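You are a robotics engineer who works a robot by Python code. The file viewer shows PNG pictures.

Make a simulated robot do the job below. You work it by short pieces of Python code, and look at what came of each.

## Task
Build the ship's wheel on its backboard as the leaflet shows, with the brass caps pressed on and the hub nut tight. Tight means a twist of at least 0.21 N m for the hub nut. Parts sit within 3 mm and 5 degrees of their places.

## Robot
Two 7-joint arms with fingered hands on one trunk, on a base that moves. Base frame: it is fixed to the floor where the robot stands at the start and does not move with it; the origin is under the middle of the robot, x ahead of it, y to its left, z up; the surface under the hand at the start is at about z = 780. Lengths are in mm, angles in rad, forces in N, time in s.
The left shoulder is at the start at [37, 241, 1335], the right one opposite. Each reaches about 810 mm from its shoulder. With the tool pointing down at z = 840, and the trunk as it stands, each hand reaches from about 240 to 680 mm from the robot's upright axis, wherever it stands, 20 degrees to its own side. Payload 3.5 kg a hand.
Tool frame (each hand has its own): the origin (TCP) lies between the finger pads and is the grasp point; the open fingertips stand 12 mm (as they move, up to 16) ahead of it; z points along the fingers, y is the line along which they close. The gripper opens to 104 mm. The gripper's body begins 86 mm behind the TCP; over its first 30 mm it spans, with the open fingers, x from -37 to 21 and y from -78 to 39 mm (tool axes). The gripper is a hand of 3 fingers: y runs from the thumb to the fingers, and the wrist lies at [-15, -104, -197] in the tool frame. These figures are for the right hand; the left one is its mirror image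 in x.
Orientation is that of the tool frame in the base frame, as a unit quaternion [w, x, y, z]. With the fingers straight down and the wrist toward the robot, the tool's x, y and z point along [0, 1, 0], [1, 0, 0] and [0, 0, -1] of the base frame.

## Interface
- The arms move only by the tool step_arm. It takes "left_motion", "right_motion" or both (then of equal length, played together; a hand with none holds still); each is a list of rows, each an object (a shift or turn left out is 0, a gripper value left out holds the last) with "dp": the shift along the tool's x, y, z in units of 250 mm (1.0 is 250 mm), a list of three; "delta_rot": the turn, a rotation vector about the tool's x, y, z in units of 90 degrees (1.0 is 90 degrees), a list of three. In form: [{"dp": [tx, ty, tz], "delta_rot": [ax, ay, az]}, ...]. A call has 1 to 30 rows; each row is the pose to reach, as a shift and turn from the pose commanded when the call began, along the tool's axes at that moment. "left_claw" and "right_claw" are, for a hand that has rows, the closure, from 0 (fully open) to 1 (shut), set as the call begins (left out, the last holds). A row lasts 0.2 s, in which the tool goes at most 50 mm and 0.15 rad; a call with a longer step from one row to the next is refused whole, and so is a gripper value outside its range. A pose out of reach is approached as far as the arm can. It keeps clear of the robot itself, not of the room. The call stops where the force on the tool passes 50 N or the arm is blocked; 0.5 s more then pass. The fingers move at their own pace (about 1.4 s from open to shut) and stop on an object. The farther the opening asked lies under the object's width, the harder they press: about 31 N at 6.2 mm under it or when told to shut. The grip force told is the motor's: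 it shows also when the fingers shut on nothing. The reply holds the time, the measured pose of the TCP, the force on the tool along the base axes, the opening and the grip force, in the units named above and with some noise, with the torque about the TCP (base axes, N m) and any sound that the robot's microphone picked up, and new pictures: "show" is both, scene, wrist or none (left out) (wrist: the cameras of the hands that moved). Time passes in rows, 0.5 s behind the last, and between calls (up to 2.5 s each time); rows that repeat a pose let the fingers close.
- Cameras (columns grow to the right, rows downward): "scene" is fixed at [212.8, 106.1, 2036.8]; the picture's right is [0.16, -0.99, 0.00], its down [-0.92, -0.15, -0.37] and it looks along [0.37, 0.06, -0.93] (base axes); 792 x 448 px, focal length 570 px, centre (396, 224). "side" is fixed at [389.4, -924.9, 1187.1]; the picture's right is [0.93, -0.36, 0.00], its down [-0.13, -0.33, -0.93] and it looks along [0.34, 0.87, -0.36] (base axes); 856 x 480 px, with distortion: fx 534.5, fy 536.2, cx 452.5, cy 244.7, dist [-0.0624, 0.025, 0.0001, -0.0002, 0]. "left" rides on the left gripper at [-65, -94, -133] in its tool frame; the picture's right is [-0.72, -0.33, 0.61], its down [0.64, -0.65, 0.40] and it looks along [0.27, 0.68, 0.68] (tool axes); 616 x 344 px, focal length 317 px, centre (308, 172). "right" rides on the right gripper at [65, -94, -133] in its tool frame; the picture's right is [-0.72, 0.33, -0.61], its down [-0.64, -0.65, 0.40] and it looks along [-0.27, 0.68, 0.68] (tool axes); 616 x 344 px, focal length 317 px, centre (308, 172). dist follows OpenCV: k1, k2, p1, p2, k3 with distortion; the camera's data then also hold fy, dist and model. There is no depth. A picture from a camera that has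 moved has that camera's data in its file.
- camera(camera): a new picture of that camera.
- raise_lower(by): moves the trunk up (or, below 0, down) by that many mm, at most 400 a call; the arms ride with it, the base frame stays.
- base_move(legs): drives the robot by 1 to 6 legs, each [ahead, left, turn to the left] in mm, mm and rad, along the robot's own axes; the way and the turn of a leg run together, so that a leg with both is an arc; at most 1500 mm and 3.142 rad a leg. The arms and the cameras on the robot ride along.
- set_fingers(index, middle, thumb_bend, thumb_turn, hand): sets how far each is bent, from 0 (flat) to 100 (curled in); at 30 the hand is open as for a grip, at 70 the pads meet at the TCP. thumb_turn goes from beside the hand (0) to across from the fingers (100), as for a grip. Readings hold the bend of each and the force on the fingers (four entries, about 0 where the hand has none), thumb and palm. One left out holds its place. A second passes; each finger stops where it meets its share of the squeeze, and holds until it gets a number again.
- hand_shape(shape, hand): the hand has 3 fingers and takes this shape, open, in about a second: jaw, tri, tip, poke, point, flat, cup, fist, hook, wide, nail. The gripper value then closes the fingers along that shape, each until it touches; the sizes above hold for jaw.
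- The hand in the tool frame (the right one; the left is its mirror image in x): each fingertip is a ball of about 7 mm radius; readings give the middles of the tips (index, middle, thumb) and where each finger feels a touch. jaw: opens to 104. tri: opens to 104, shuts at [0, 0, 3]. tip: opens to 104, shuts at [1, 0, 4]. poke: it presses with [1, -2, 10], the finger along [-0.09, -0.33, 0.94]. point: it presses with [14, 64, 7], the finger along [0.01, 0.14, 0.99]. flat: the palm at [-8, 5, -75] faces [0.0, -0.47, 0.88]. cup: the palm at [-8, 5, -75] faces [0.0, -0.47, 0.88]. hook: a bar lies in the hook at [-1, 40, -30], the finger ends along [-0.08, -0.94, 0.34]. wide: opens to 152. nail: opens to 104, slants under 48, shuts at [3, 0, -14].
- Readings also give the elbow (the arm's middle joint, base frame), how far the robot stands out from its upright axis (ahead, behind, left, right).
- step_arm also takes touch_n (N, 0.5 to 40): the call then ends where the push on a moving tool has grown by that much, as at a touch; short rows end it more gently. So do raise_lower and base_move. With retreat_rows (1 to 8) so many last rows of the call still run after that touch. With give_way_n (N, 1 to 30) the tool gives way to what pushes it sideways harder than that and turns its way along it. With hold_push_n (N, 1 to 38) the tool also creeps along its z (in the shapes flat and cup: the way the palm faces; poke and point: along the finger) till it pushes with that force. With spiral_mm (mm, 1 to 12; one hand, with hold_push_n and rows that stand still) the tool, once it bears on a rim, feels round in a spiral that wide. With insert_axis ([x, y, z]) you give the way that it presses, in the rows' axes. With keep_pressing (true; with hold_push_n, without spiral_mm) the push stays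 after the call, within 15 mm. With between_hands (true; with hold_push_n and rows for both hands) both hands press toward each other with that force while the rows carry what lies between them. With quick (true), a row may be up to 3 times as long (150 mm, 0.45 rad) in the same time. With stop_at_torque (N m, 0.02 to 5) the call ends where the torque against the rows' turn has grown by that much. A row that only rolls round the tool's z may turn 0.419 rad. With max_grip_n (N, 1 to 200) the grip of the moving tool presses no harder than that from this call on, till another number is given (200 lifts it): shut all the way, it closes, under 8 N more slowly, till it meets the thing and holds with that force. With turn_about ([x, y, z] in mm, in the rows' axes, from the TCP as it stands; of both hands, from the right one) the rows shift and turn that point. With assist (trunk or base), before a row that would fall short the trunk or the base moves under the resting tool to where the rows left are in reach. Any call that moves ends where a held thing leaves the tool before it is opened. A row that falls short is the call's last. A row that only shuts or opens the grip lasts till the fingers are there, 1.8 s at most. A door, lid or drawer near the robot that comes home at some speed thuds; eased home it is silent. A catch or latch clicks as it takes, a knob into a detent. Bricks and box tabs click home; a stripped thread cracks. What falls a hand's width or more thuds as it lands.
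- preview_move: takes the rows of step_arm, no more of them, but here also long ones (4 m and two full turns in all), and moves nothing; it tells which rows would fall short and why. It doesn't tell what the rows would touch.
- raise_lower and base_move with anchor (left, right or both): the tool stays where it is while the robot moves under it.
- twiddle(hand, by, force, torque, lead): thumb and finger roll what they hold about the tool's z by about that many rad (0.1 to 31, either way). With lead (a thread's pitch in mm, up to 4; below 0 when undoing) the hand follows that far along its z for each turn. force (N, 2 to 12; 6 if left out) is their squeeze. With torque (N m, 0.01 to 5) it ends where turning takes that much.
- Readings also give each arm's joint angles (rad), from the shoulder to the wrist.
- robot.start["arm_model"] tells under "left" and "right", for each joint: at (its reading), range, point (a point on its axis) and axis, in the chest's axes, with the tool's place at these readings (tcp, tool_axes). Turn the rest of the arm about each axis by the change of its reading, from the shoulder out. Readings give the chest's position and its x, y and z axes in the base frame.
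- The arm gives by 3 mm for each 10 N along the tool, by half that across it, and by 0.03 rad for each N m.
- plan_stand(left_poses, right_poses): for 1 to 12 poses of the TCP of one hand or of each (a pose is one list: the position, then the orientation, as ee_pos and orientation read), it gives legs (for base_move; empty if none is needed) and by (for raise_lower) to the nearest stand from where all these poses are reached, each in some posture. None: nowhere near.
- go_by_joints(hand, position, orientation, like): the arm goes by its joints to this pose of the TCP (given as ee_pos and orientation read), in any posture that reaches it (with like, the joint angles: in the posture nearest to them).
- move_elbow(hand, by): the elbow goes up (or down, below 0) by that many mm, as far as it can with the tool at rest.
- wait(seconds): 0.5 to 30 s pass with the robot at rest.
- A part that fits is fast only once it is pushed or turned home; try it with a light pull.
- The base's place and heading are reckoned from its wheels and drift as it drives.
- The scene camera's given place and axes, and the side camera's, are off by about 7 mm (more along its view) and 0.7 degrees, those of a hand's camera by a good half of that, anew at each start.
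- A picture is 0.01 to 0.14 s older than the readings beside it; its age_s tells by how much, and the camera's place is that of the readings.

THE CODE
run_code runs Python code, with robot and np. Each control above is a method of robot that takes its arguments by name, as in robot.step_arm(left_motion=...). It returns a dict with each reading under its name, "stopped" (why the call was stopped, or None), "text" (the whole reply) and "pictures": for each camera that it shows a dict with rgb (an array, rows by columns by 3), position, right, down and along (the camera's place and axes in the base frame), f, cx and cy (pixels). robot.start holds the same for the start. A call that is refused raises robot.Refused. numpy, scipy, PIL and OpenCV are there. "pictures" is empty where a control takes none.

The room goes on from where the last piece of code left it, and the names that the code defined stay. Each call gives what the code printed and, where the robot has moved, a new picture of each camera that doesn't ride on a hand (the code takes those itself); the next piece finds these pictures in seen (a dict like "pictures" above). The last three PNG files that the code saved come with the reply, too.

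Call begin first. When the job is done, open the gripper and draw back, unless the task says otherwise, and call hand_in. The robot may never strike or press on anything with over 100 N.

Request:
begin()

```text
The code runs in /workdir/runs/start0.
time_s: 0.0
left_ee_pos: [373.3, 167.2, 1069.5]
left_orientation: [-0.001, 0.707, 0.707, 0.0]
left_wrist_force: [-0.2, 0.8, -0.1]
left_torque: [0.01, -0.01, -0.02]
left_opening: 103.9
left_gripper_force: 0.1
left_shape: jaw
left_bend: [30.0, 30.0, 30.0, 97.0]
left_finger forces: [0.0, 0.0, 0.1, 0.0, 0.1, 0.1]
left_fingertips: [[-6.2, 58.5, 3.3], [11.0, 58.4, 3.8], [0.3, -58.5, 1.9]]
left_joint angles: [0.25, 0.15, -0.335, 2.459, -0.014, -1.993, 0.36]
left_elbow: [122.3, 275.8, 1047.3]
right_ee_pos: [511.4, -170.3, 1066.0]
right_orientation: [0.0, 0.707, 0.707, 0.0]
right_wrist_force: [1.3, 0.3, -1.1]
right_torque: [0.0, 0.0, 0.02]
right_opening: 103.6
right_gripper_force: 0.0
right_shape: jaw
right_bend: [30.0, 30.0, 30.0, 97.0]
right_finger forces: [0.0, 0.0, 0.0, 0.0, 0.0, 0.0]
right_fingertips: [[5.7, 58.9, 3.3], [-11.0, 59.7, 3.6], [0.1, -59.4, 1.9]]
right_joint angles: [0.731, 0.464, -0.634, 1.916, 0.394, -1.653, 0.71]
right_elbow: [229.9, -360.6, 1136.8]
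trunk travel left (down, up): [-430.0, 324.0]
robot x, y, heading: [2.3, 1.0, -0.001]
stands out: [588.0, 240.0, 339.0, 433.0]
chest position: [17.6, 0.7, 1335.9]
chest axes: [[0.9989, 0.0, -0.0473], [0.0, 1.0, 0.0], [0.0473, 0.0, 0.9989]]
at 0 s; pictures: scene, side
```

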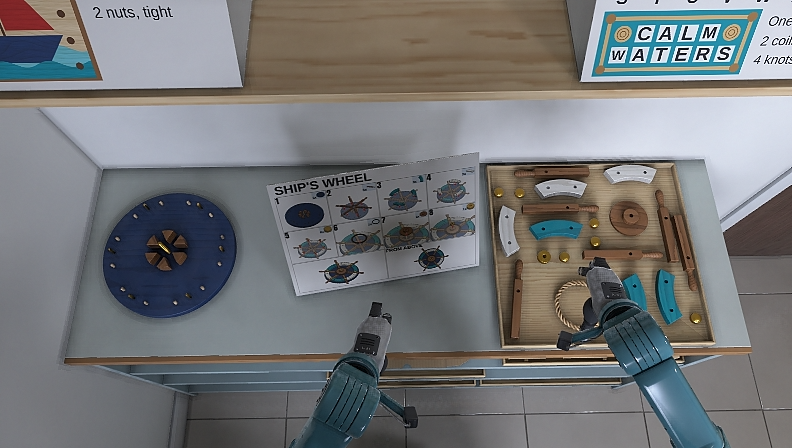

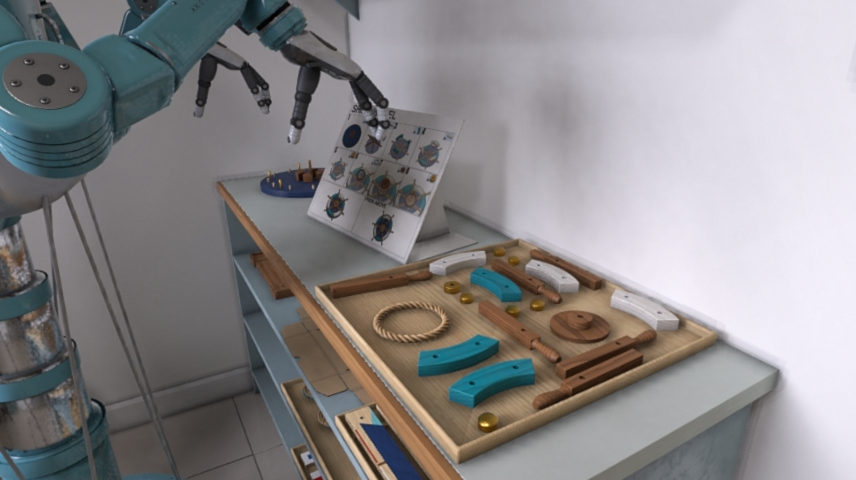

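```python
import numpy as np, cv2, json
from PIL import Image
print(robot.start.keys())
print(robot.start['arm_model'])
for k,v in robot.start['pictures'].items():
    print(k,{a:(b if a!='rgb' else b.shape) for a,b in v.items()})
r=robot.camera(camera='left'); print(r.keys())
L=r['pictures']['left']
print({a:(b if a!='rgb' else b.shape) for a,b in L.items()})
r=robot.camera(camera='right')
R=r['pictures']['right']
print({a:(b if a!='rgb' else b.shape) for a,b in R.items()})
def save(img,name,s=1,crop=None):
    a=img['rgb'] if isinstance(img,dict) else img
    if crop: a=a[crop[1]:crop[3],crop[0]:crop[2]]
    if s!=1: a=cv2.resize(a,None,fx=s,fy=s,interpolation=cv2.INTER_CUBIC)
    Image.fromarray(a).save(name)
save(L,'l.png',2);save(R,'r.png',2)
save(robot.start['pictures']['scene'],'s.png',5,(255,140,495,305))
```

```text
dict_keys(['stopped', 'text', 'time_s', 'left_ee_pos', 'left_orientation', 'left_wrist_force', 'left_torque', 'left_opening', 'left_gripper_force', 'left_shape', 'left_bend', 'left_finger forces', 'left_fingertips', 'left_joint angles', 'left_elbow', 'right_ee_pos', 'right_orientation', 'right_wrist_force', 'right_torque', 'right_opening', 'right_gripper_force', 'right_shape', 'right_bend', 'right_finger forces', 'right_fingertips', 'right_joint angles', 'right_elbow', 'trunk travel left (down, up)', 'robot x, y, heading', 'stands out', 'chest position', 'chest axes', 'pictures', 'arm_model'])
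{'left': {'at': [0.25028, 0.15045, -0.33458, 2.45917, -0.01414, -1.99334, 0.35971], 'range': [[-1.15192, 2.96706], [-0.40143, 2.56563], [-2.56563, 2.56563], [0.03491, 2.51327], [-2.86234, 2.86234], [-2.00713, 2.00713], [-3.00197, 3.00197]], 'point': [[20.0, 173.5, 0.0], [20.0, 240.5, 0.0], [42.2, 254.1, -86.7], [120.5, 276.4, -283.6], [180.8, 243.3, -220.1], [255.5, 182.5, -57.1], [290.6, 182.5, -99.4]], 'axis': [[0.0, -1.0, 0.0], [0.9689, 0.0, 0.2476], [-0.2448, -0.1499, 0.9579], [-0.2831, -0.9339, -0.2185], [-0.3948, 0.3211, -0.8608], [-0.2707, -0.936, -0.2249], [-0.6388, -0.0001, 0.7694]], 'slides': [False, False, False, False, False, False, False], 'tcp': [369.1, 167.4, -249.2], 'tool_axes': [[-0.0001, 1.0, 0.0001], [0.9989, 0.0001, 0.0472], [0.0472, 0.0001, -0.9989]]}, 'right': {'at': [0.73182, 0.46408, -0.63408, 1.91585, 0.39497, -1.65318, 0.70965], 'range': [[-1.15192, 2.96706], [-0.40143, 2.56563], [-2.56563, 2.56563], [0.03491, 2.51327], [-2.86234, 2.86234], [-2.00713, 2.00713], [-3.00197, 3.00197]], 'point': [[20.0, -173.5, 0.0], [20.0, -240.5, 0.0], [74.1, -281.0, -60.2], [222.5, -360.3, -190.9], [293.3, -309.3, -156.9], [393.4, -186.3, -53.5], [428.5, -186.3, -95.8]], 'axis': [[0.0, -1.0, 0.0], [-0.744, 0.0, -0.6682], [0.5975, -0.4476, -0.6653], [0.1998, -0.7205, 0.6641], [0.5286, 0.6499, 0.5461], [0.5018, -0.7581, 0.4165], [0.6388, 0.0001, -0.7694]], 'slides': [False, False, False, False, False, False, False], 'tcp': [507.0, -171.2, -245.6], 'tool_axes': [[-0.0007, 1.0, -0.0004], [0.9989, 0.0007, 0.0471], [0.0471, -0.0004, -0.9989]]}}
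scene {'position': array([ 212.8,  106.1, 2036.8]), 'right': array([ 0.1594, -0.9872,  0.    ]), 'down': array([-0.9152, -0.1478, -0.3749]), 'along': array([ 0.3701,  0.0597, -0.9271]), 'f': 570.2, 'cx': 396.0, 'cy': 224.0, 'age_s': 0.065, 'rgb': (448, 792, 3)}
right {'position': array([ 416.4, -108.1, 1198.3]), 'right': array([ 0.3256, -0.7189,  0.6141]), 'down': array([-0.6531, -0.6407, -0.4037]), 'along': array([ 0.6837, -0.2697, -0.6781]), 'f': 317.2, 'cx': 308.0, 'cy': 172.0, 'age_s': 0.05, 'rgb': (344, 616, 3)}
left {'position': array([ 279.2,  102.6, 1201.5]), 'right': array([-0.326 , -0.7189, -0.6139]), 'down': array([-0.6534,  0.6406, -0.4033]), 'along': array([ 0.6832,  0.2697, -0.6786]), 'f': 317.2, 'cx': 308.0, 'cy': 172.0, 'age_s': 0.049, 'rgb': (344, 616, 3)}
side {'position': array([ 389.4, -924.9, 1187.1]), 'right': array([ 0.9324, -0.3615,  0.    ]), 'down': array([-0.1293, -0.3335, -0.9338]), 'along': array([ 0.3376,  0.8707, -0.3577]), 'f': 534.5, 'cx': 452.5, 'cy': 244.7, 'fy': 536.2, 'dist': array([-0.0624,  0.025 ,  0.0001, -0.0002,  0.    ]), 'model': 'radial', 'age_s': 0.08, 'rgb': (480, 856, 3)}
dict_keys(['stopped', 'text', 'taken', 'pictures'])
{'position': array([ 279.2,  102.6, 1201.5]), 'right': array([-0.326 , -0.7189, -0.6139]), 'down': array([-0.6534,  0.6406, -0.4033]), 'along': array([ 0.6832,  0.2697, -0.6786]), 'f': 317.2, 'cx': 308.0, 'cy': 172.0, 'age_s': 0.049, 'rgb': (344, 616, 3)}
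{'position': array([ 416.4, -108.1, 1198.3]), 'right': array([ 0.3256, -0.7189,  0.6141]), 'down': array([-0.6531, -0.6407, -0.4037]), 'along': array([ 0.6837, -0.2697, -0.6781]), 'f': 317.2, 'cx': 308.0, 'cy': 172.0, 'age_s': 0.05, 'rgb': (344, 616, 3)}
at 0 s; pictures: l.png, r.png, s.png
```

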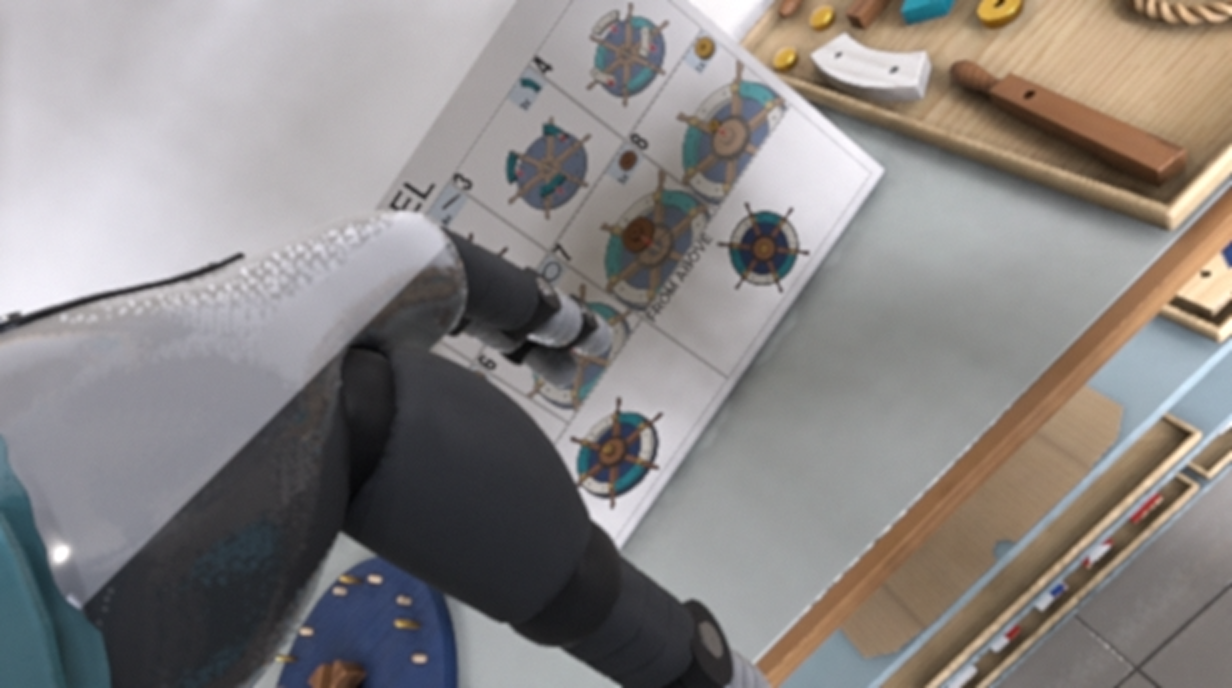

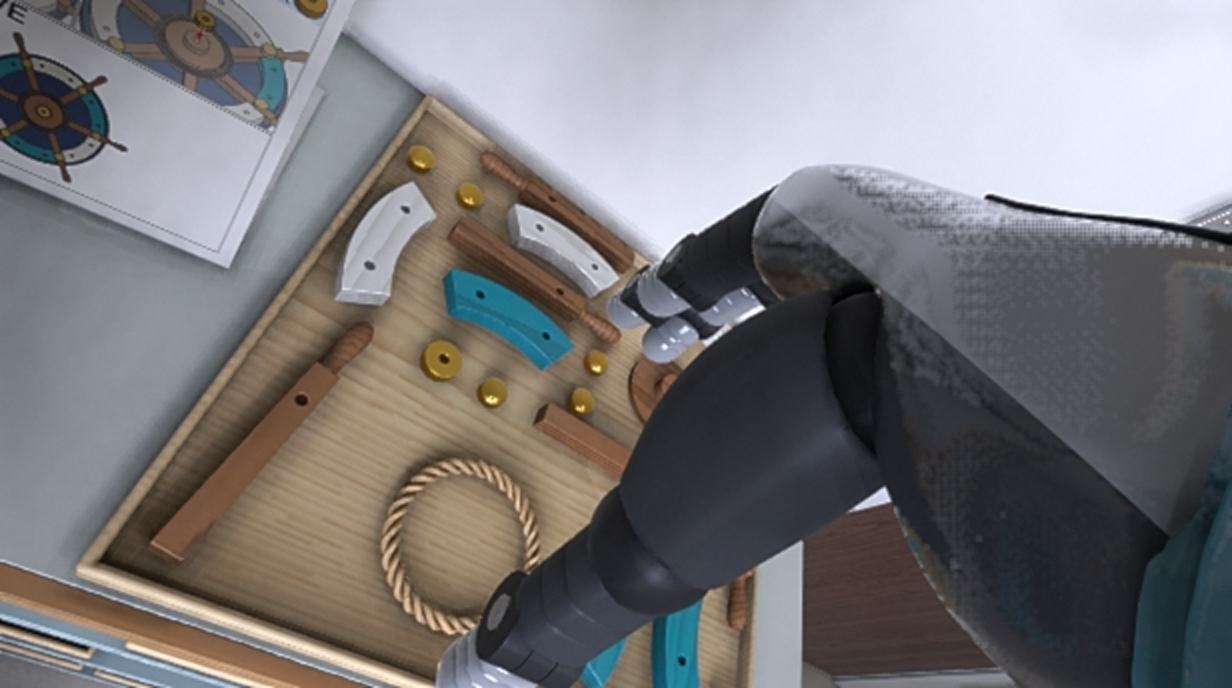

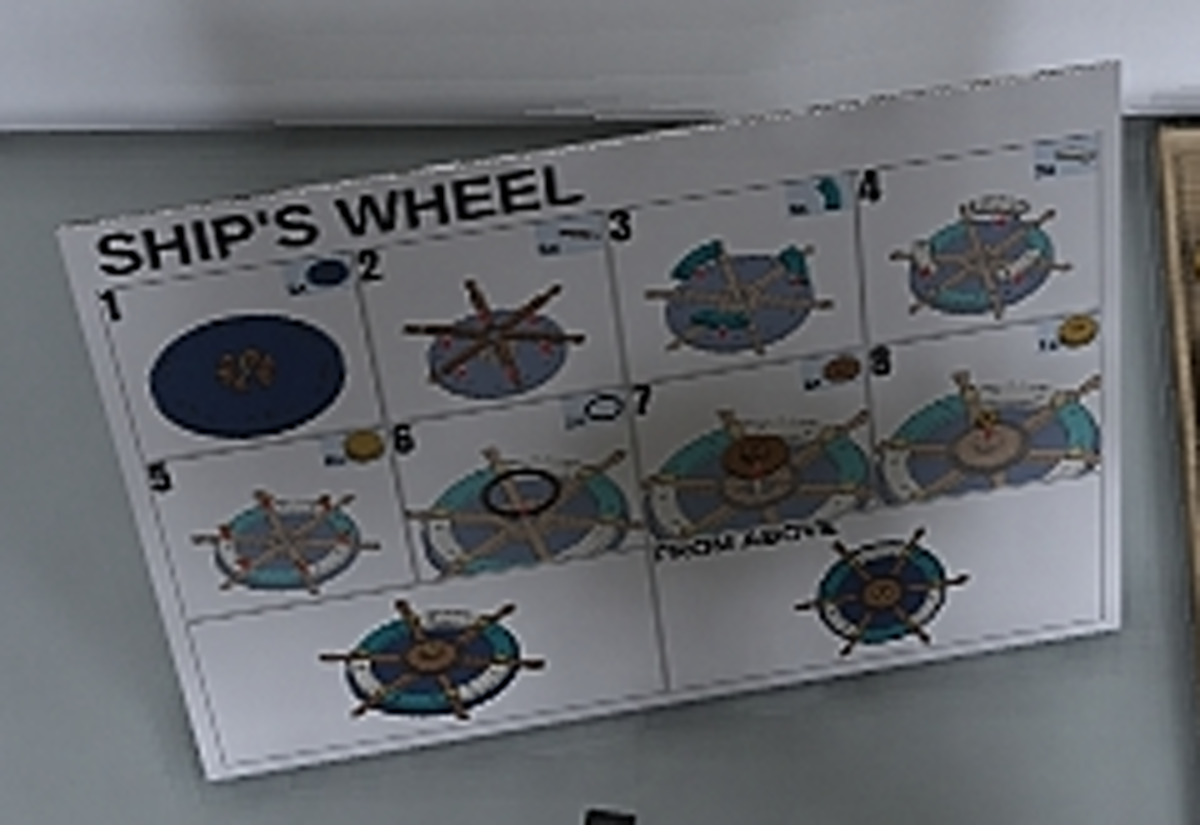

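```python
from scipy.spatial.transform import Rotation as Rot
import time
def ray(c,u,v):
    x=(u-c['cx'])/c['f']; y=(v-c['cy'])/c.get('fy',c['f'])
    if 'dist' in c:
        K=np.array([[c['f'],0,c['cx']],[0,c['fy'],c['cy']],[0,0,1]])
        x,y=cv2.undistortPoints(np.array([[[u,v]]],float),K,np.array(c['dist']))[0,0]
    d=c['along']+x*c['right']+y*c['down']
    return d/np.linalg.norm(d)
def onz(c,u,v,z):
    d=ray(c,u,v); return c['position']+d*(z-c['position'][2])/d[2]
def proj(c,P):
    P=np.atleast_2d(np.array(P,float))-c['position']
    X=P@c['right'];Y=P@c['down'];Z=P@c['along']
    x=X/Z;y=Y/Z
    if 'dist' in c:
        k1,k2,p1,p2,k3=c['dist'];r2=x*x+y*y
        s=1+k1*r2+k2*r2*r2+k3*r2**3
        x,y=x*s+2*p1*x*y+p2*(r2+2*x*x),y*s+p1*(r2+2*y*y)+2*p2*x*y
    return np.stack([c['cx']+c['f']*x,c['cy']+c.get('fy',c['f'])*y],1)
def tri(obs):
    A=np.zeros((3,3));b=np.zeros(3)
    for c,u,v in obs:
        d=ray(c,u,v);M=np.eye(3)-np.outer(d,d);A+=M;b+=M@c['position']
    P=np.linalg.solve(A,b)
    return P,[np.round(proj(c,P)[0]-[u,v],1) for c,u,v in obs]
S0=robot.start['pictures']['scene'];D0=robot.start['pictures']['side']
np.set_printoptions(precision=2,suppress=True,linewidth=160)
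for n,(u,v,z) in dict(tabFL=(64,358,780),tabFR=(751,347,780),tabBL=(103,169,780),tabBR=(705,160,780),board=(170,255,795),leafBL=(297,296,780),leafBR=(479,265,780),trayFL=(502,349,795),trayFR=(716,345,795),trayBL=(486,165,795),trayBR=(675,163,795)).items():
    print(n,onz(S0,u,v,z))
print('leaf TR',tri([(S0,479,152),(D0,464,120)]))
print('leaf BR',tri([(S0,479,265),(D0,405,264)]))
print('leaf BL',tri([(S0,297,296),(D0,307,214)]))
print('tray FR',tri([(S0,716,345),(D0,459,450)]))
print('tray BR',tri([(S0,675,163),(D0,718,331)]))
print('tab BR',tri([(S0,705,160),(D0,778,370)]))
save(S0,'s.png',5,(85,175,255,335));save(S0,'s2.png',5,(475,150,735,360));save(D0,'d.png',3,(290,220,740,470))
```

```text
tabFL [289.82 848.6  780.  ]
tabFR [ 551.85 -625.56  780.  ]
tabBL [743.87 926.02 780.  ]
tabBR [1006.92 -545.28  780.  ]
board [549.85 686.64 795.  ]
leafBL [505.4 380.1 780. ]
leafBR [644.22 -18.55 780.  ]
trayFL [457.77 -86.11 795.  ]
trayFR [ 540.13 -542.38  795.  ]
trayBL [897.73  -6.89 795.  ]
trayBR [ 977.21 -464.44  795.  ]
leaf TR (array([ 785.23,   32.76, 1045.25]), [array([-0.2,  0.5]), array([ 0.5, -0.3])])
leaf BR (array([642.72, -17.92, 788.32]), [array([ 0.2, -0.5]), array([-0.6,  0.3])])
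leaf BL (array([506.15, 378.88, 785.82]), [array([ 0.2, -0.9]), array([-0.8,  0.3])])
tray FR (array([ 541.85, -536.83,  808.04]), [array([ 0.5, -2.3]), array([-4.6,  2.1])])
tray BR (array([ 968.5 , -457.82,  810.67]), [array([ 0.2, -0.3]), array([-0.6,  0.3])])
tab BR (array([ 998.36, -538.51,  790.55]), [array([-0.5,  0.6]), array([ 1.3, -0.7])])
at 0 s; pictures: s.png, s2.png, d.png
```

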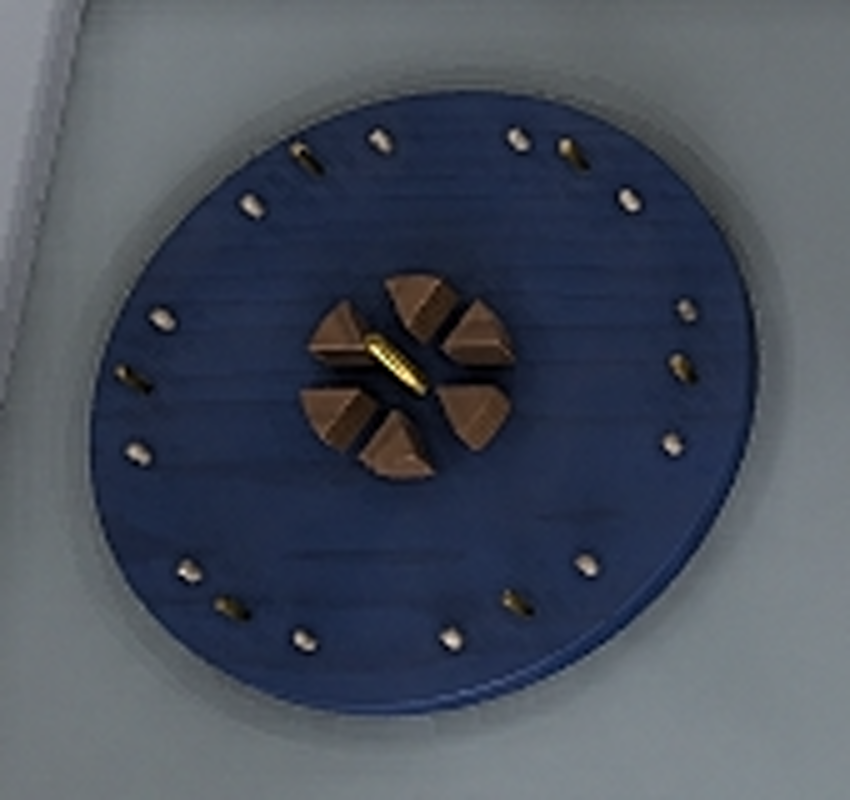

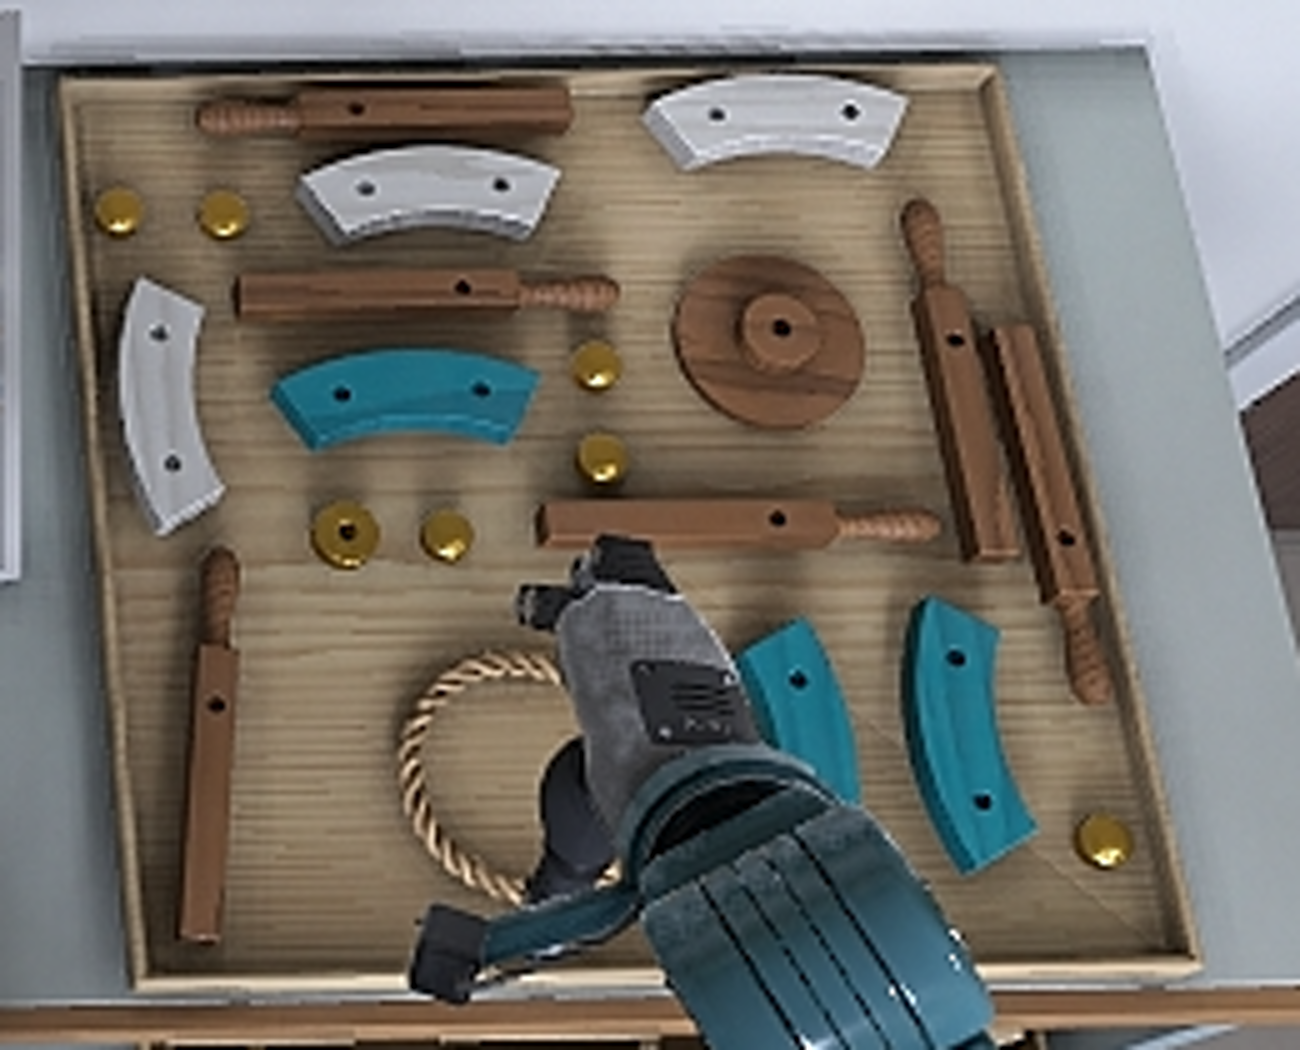

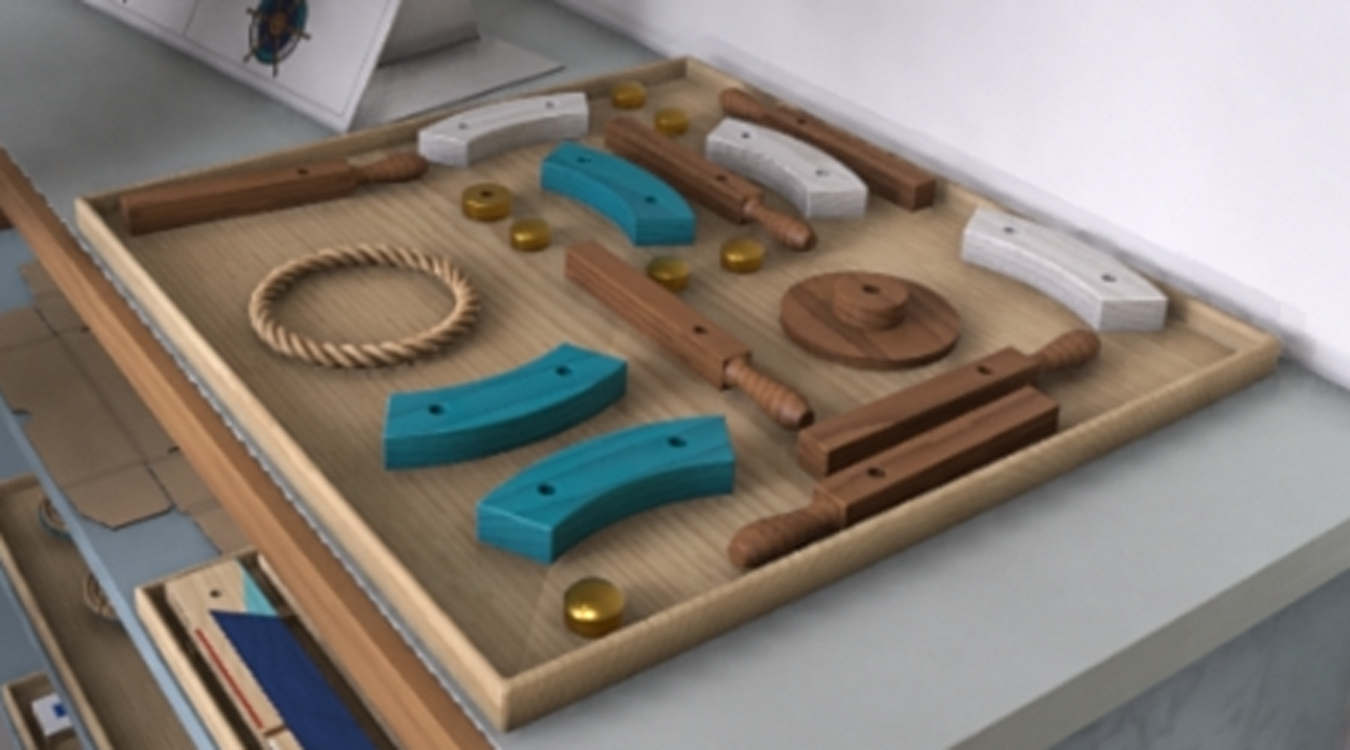

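```python
ST=dict(robot.start)
def upd(r):
    for k,v in r.items():
        if k not in('pictures',): ST[k]=v
    return r
def q2R(q): return Rot.from_quat([q[1],q[2],q[3],q[0]]).as_matrix()
def R2q(R):
    q=Rot.from_matrix(R).as_quat(); return [float(q[3]),float(q[0]),float(q[1]),float(q[2])]
def pose(h): return np.array(ST[h+'_ee_pos'],float),q2R(ST[h+'_orientation'])
RD=np.array([[0,1,0],[1,0,0],[0,0,-1.]]).T
def Rz(deg): return Rot.from_euler('z',deg,degrees=True).as_matrix()
def Rv(v,deg): return Rot.from_rotvec(np.array(v,float)/np.linalg.norm(v)*np.radians(deg)).as_matrix()
def down(yaw): return Rz(yaw)@RD
def mkrows(p0,R0,p1,R1,step=40,rstep=0.13,minrows=1):
    dp=R0.T@(np.array(p1,float)-p0); rv=Rot.from_matrix(R0.T@R1).as_rotvec()
    n=int(max(minrows,np.ceil(np.linalg.norm(dp)/step),np.ceil(np.linalg.norm(rv)/rstep)))
    return [{'dp':(dp*(i/n)/250).tolist(),'delta_rot':(rv*(i/n)/(np.pi/2)).tolist()} for i in range(1,n+1)]
def prev(h,p,R):
    p0,R0=pose(h)
    rows=mkrows(p0,R0,p,R,step=60,rstep=0.2)
    r=robot.preview_move(**{h+'_motion':rows}); return r['text']
print(prev('right',[470,60,1010],down(20)))
print(prev('left',[373,330,1100],down(0)))
help(robot.step_arm)
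print(robot.start['text'][:300])
```

```text
every row is in reach
right fingertips at the last pose, as now bent (base frame): [[523.0, 85.0, 1007.0], [529.0, 69.0, 1006.0], [415.0, 39.0, 1008.0]]
every row is in reach
left fingertips at the last pose, as now bent (base frame): [[432.0, 324.0, 1097.0], [433.0, 341.0, 1096.0], [315.0, 330.0, 1097.0]]
Help on function call in module __main__:

call(**given)

time_s: 0.0
left_ee_pos: [373.3, 167.2, 1069.5]
left_orientation: [-0.001, 0.707, 0.707, 0.0]
left_wrist_force: [-0.2, 0.8, -0.1]
left_torque: [0.01, -0.01, -0.02]
left_opening: 103.9
left_gripper_force: 0.1
left_shape: jaw
left_bend: [30.0, 30.0, 30.0, 97.0]
left_finger forces: [0.0, 0.0, 0.1, 0.0,
at 0 s; pictures: scene, side
```

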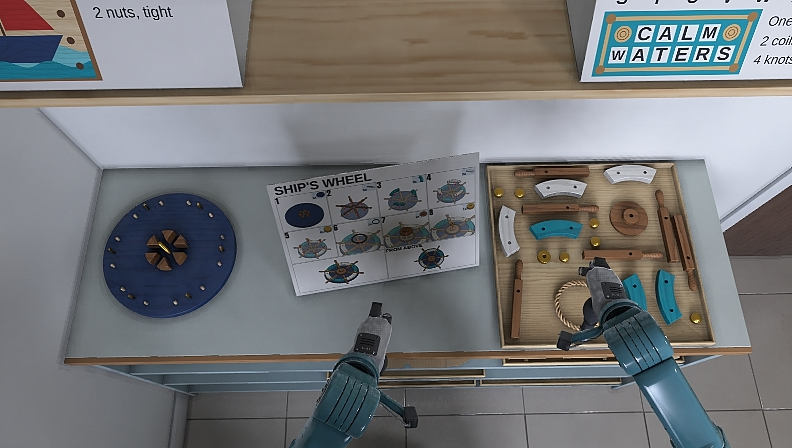

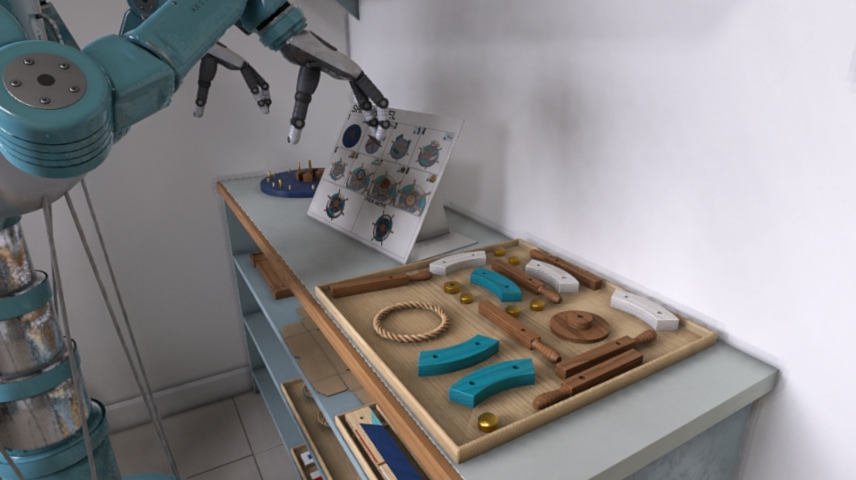

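```python
def move(h,p,R=None,step=40,rstep=0.13,minrows=1,hold=0,claw=None,**kw):
    p0,R0=pose(h)
    if R is None: R=R0
    rows=mkrows(p0,R0,p,R,step,rstep,minrows)
    if len(rows)+hold>30:
        n=len(rows); f=25/n
        pm=p0+(np.array(p)-p0)*f; Rm=R0@Rot.from_rotvec(Rot.from_matrix(R0.T@R).as_rotvec()*f).as_matrix()
        r=move(h,pm,Rm,step*1.01,rstep*1.01,1,0,claw,**kw)
        if r['stopped']: return r
        return move(h,p,R,step,rstep,1,hold,claw,**kw)
    rows+= [rows[-1]]*hold
    a={h+'_motion':rows}
    if claw is not None: a[h+'_claw']=claw
    r=upd(robot.step_arm(**a,**kw))
    if r['stopped']: print('STOPPED',h,r['stopped'])
    return r
def cam(h): return robot.camera(camera=h)['pictures'][h]
def rep(h):
    p,R=pose(h)
    print(h,'p',p,'yaw %.1f'%np.degrees(np.arctan2(R[1,1],R[0,1])),'z',R[:,2],'F',ST[h+'_wrist_force'],'T',ST[h+'_torque'],'open',ST[h+'_opening'],'grip',ST[h+'_gripper_force'])
r=move('left',[330,400,1100],down(10));rep('left')
r=move('right',[480,20,1040],down(20));rep('right')
r=move('right',[520,40,960],down(20));rep('right')
c1=cam('right');save(c1,'a.png',2)
print(r['text'])
```

```text
left p [ 367.6  208.6 1072.5] yaw 1.5 z [ 0.  0. -1.] F [0.8, -0.2, -0.4] T [-0.01, 0.05, 0.0] open 103.9 grip 0.1
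right p [ 480.3   17.4 1041. ] yaw 20.0 z [ 0. -0. -1.] F [0.0, 0.4, 0.0] T [0.03, 0.01, -0.04] open 103.6 grip 0.0
right p [520.   41.3 958.8] yaw 20.0 z [ 0.  0. -1.] F [0.1, 1.1, 0.8] T [-0.01, 0.02, -0.03] open 103.7 grip 0.2
time_s: 3.6
left_ee_pos: [367.4, 208.9, 1072.7]
left_orientation: [0.0, 0.698, 0.716, 0.0]
left_wrist_force: [0.9, -0.1, 0.0]
left_torque: [0.04, 0.02, 0.04]
left_opening: 103.9
left_gripper_force: 0.1
left_shape: jaw
left_bend: [30.0, 30.0, 30.0, 97.0]
left_finger forces: [0.0, 0.0, 0.1, 0.0, 0.1, 0.1]
left_fingertips: [[-6.2, 58.5, 3.3], [11.0, 58.4, 3.8], [0.3, -58.5, 1.9]]
left_joint angles: [0.22, 0.265, -0.209, 2.512, 0.131, -1.993, 0.382]
left_elbow: [115.9, 314.4, 1051.6]
right_ee_pos: [520.0, 41.3, 958.8]
right_orientation: [0.0, 0.574, 0.819, 0.001]
right_wrist_force: [0.1, 1.1, 0.8]
right_torque: [-0.01, 0.02, -0.03]
right_opening: 103.7
right_gripper_force: 0.2
right_shape: jaw
right_bend: [30.0, 30.0, 30.0, 97.0]
right_finger forces: [0.1, 0.1, 0.0, 0.0, 0.1, 0.0]
right_fingertips: [[5.7, 58.9, 3.3], [-11.0, 59.7, 3.6], [0.1, -59.4, 1.9]]
right_joint angles: [0.785, 0.024, -0.962, 1.36, 0.244, -1.244, 0.625]
right_elbow: [251.7, -225.1, 1120.3]
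right joints allow a turn about the tool's z of: [0.873, -1.396]
trunk travel left (down, up): [-430.0, 324.0]
robot x, y, heading: [2.3, 1.0, -0.001]
stands out: [598.0, 240.0, 374.0, 306.0]
chest position: [17.6, 0.6, 1336.0]
chest axes: [[0.9989, 0.0, -0.0473], [0.0, 1.0, 0.0001], [0.0473, -0.0001, 0.9989]]
at 4 s; pictures: scene, side, a.png
```

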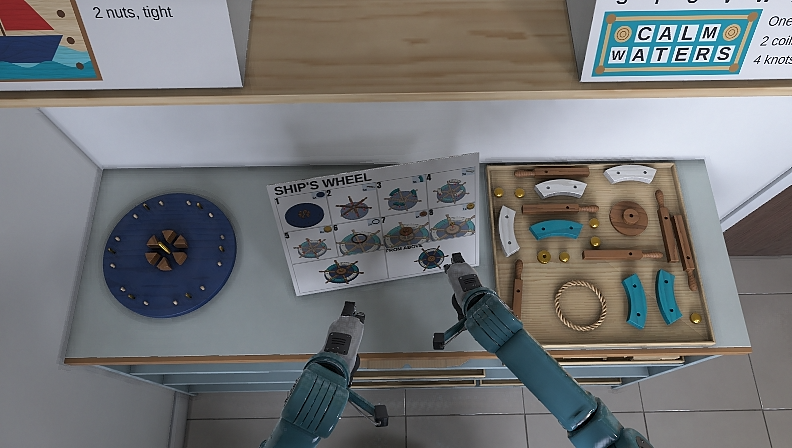

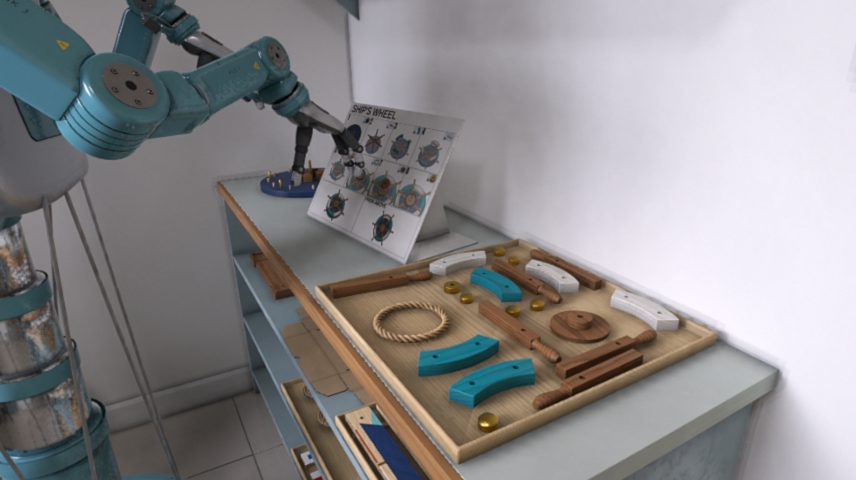

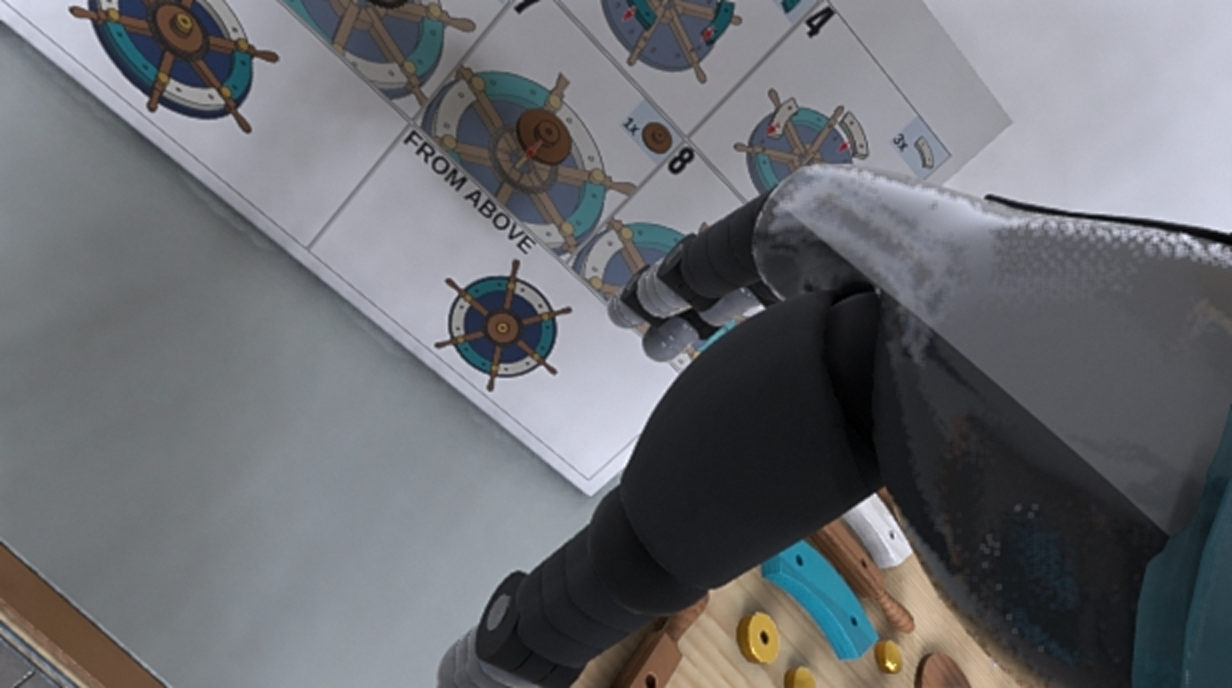

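```python
_move=move
def move(h,p,R=None,**kw):
    p0,R0=pose(h)
    if R is None: R=R0
    step=kw.pop('step',40); rstep=kw.pop('rstep',0.13); minrows=kw.pop('minrows',1); hold=kw.pop('hold',0); claw=kw.pop('claw',None); quiet=kw.pop('quiet',False)
    p=np.array(p,float)
    while True:
        p0,R0=pose(h)
        rows=mkrows(p0,R0,p,R,step,rstep,minrows)
        last=len(rows)+hold<=30
        rows=rows+[rows[-1]]*hold if last else rows[:max(1,min(len(rows)-2,26))]
        a={h+'_motion':rows}
        if claw is not None: a[h+'_claw']=claw
        r=upd(robot.step_arm(**a,**kw))
        if r['stopped']:
            if not quiet: print('STOPPED',h,r['stopped'])
            return r
        p1,R1=pose(h)
        if last:
            e=np.linalg.norm(p1-p); ea=np.degrees(Rot.from_matrix(R1.T@R).magnitude())
            if (e>6 or ea>3) and not quiet: print('SHORT',h,'%.1f mm %.1f deg'%(e,ea),extra(r))
            return r
        if np.linalg.norm(p1-p0)<1 and Rot.from_matrix(R1.T@R0).magnitude()<0.02:
            print('NO PROGRESS',extra(r)); return r
        minrows=1
KN=('time_s','left_','right_','trunk travel','robot x','stands out','chest ')
def extra(r): return ' | '.join(l for l in r['text'].split('\n') if not l.startswith(KN))
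def rect(c,O,U,V,w,h,s=3):
    # image of plane O+U*a+V*b ; a to the right, b downward, mm
    a,b=np.meshgrid(np.arange(int(w*s))/s,np.arange(int(h*s))/s)
    P=np.array(O)+a.reshape(-1,1)*np.array(U)+b.reshape(-1,1)*np.array(V)
    uv=proj(c,P).astype(np.float32).reshape(a.shape+(2,))
    return cv2.remap(c['rgb'],uv[...,0],uv[...,1],cv2.INTER_CUBIC)
LU=np.array([137,-397,0.]);LU/=np.linalg.norm(LU); LV=-np.array([142,51,257.]);LV/=np.linalg.norm(LV)
LO=np.array([506,379,786.])-LV*297
r=move('left',[400,480,1070],down(10));rep('left')
r=move('right',[500,180,1010],down(20));rep('right')
c2=cam('right');save(rect(c2,LO,LU,LV,420,300,3),'a.png')
r=move('right',[490,260,1010],down(25));rep('right')
c3=cam('right');save(rect(c3,LO,LU,LV,420,300,3),'b.png')
save(rect(c1,LO,LU,LV,420,300,3),'c.png')
```

```text
left p [ 398.3  479.4 1071.1] yaw 10.4 z [ 0.  0. -1.] F [-0.4, 0.4, -0.6] T [-0.03, 0.0, -0.02] open 103.9 grip 0.1
right p [ 499.4  179.4 1012.5] yaw 20.4 z [-0.01 -0.   -1.  ] F [0.3, 0.2, 1.3] T [0.04, 0.02, 0.03] open 103.7 grip 0.1
SHORT right 51.4 mm 3.1 deg right hand out of reach, approached as far as the arm can: row 2 (row 2: joint 2 at its end (1 is at the shoulder); short by 25.0 mm and 0.017 rad) | right joints allow a turn about the tool's z of: [0.0, -0.873]
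right p [ 496.8  209.1 1010.5] yaw 21.9 z [ 0.  0. -1.] F [0.0, 0.3, -0.8] T [0.03, 0.02, -0.01] open 103.7 grip 0.1
at 8 s; pictures: scene, side, a.png, b.png, c.png
```

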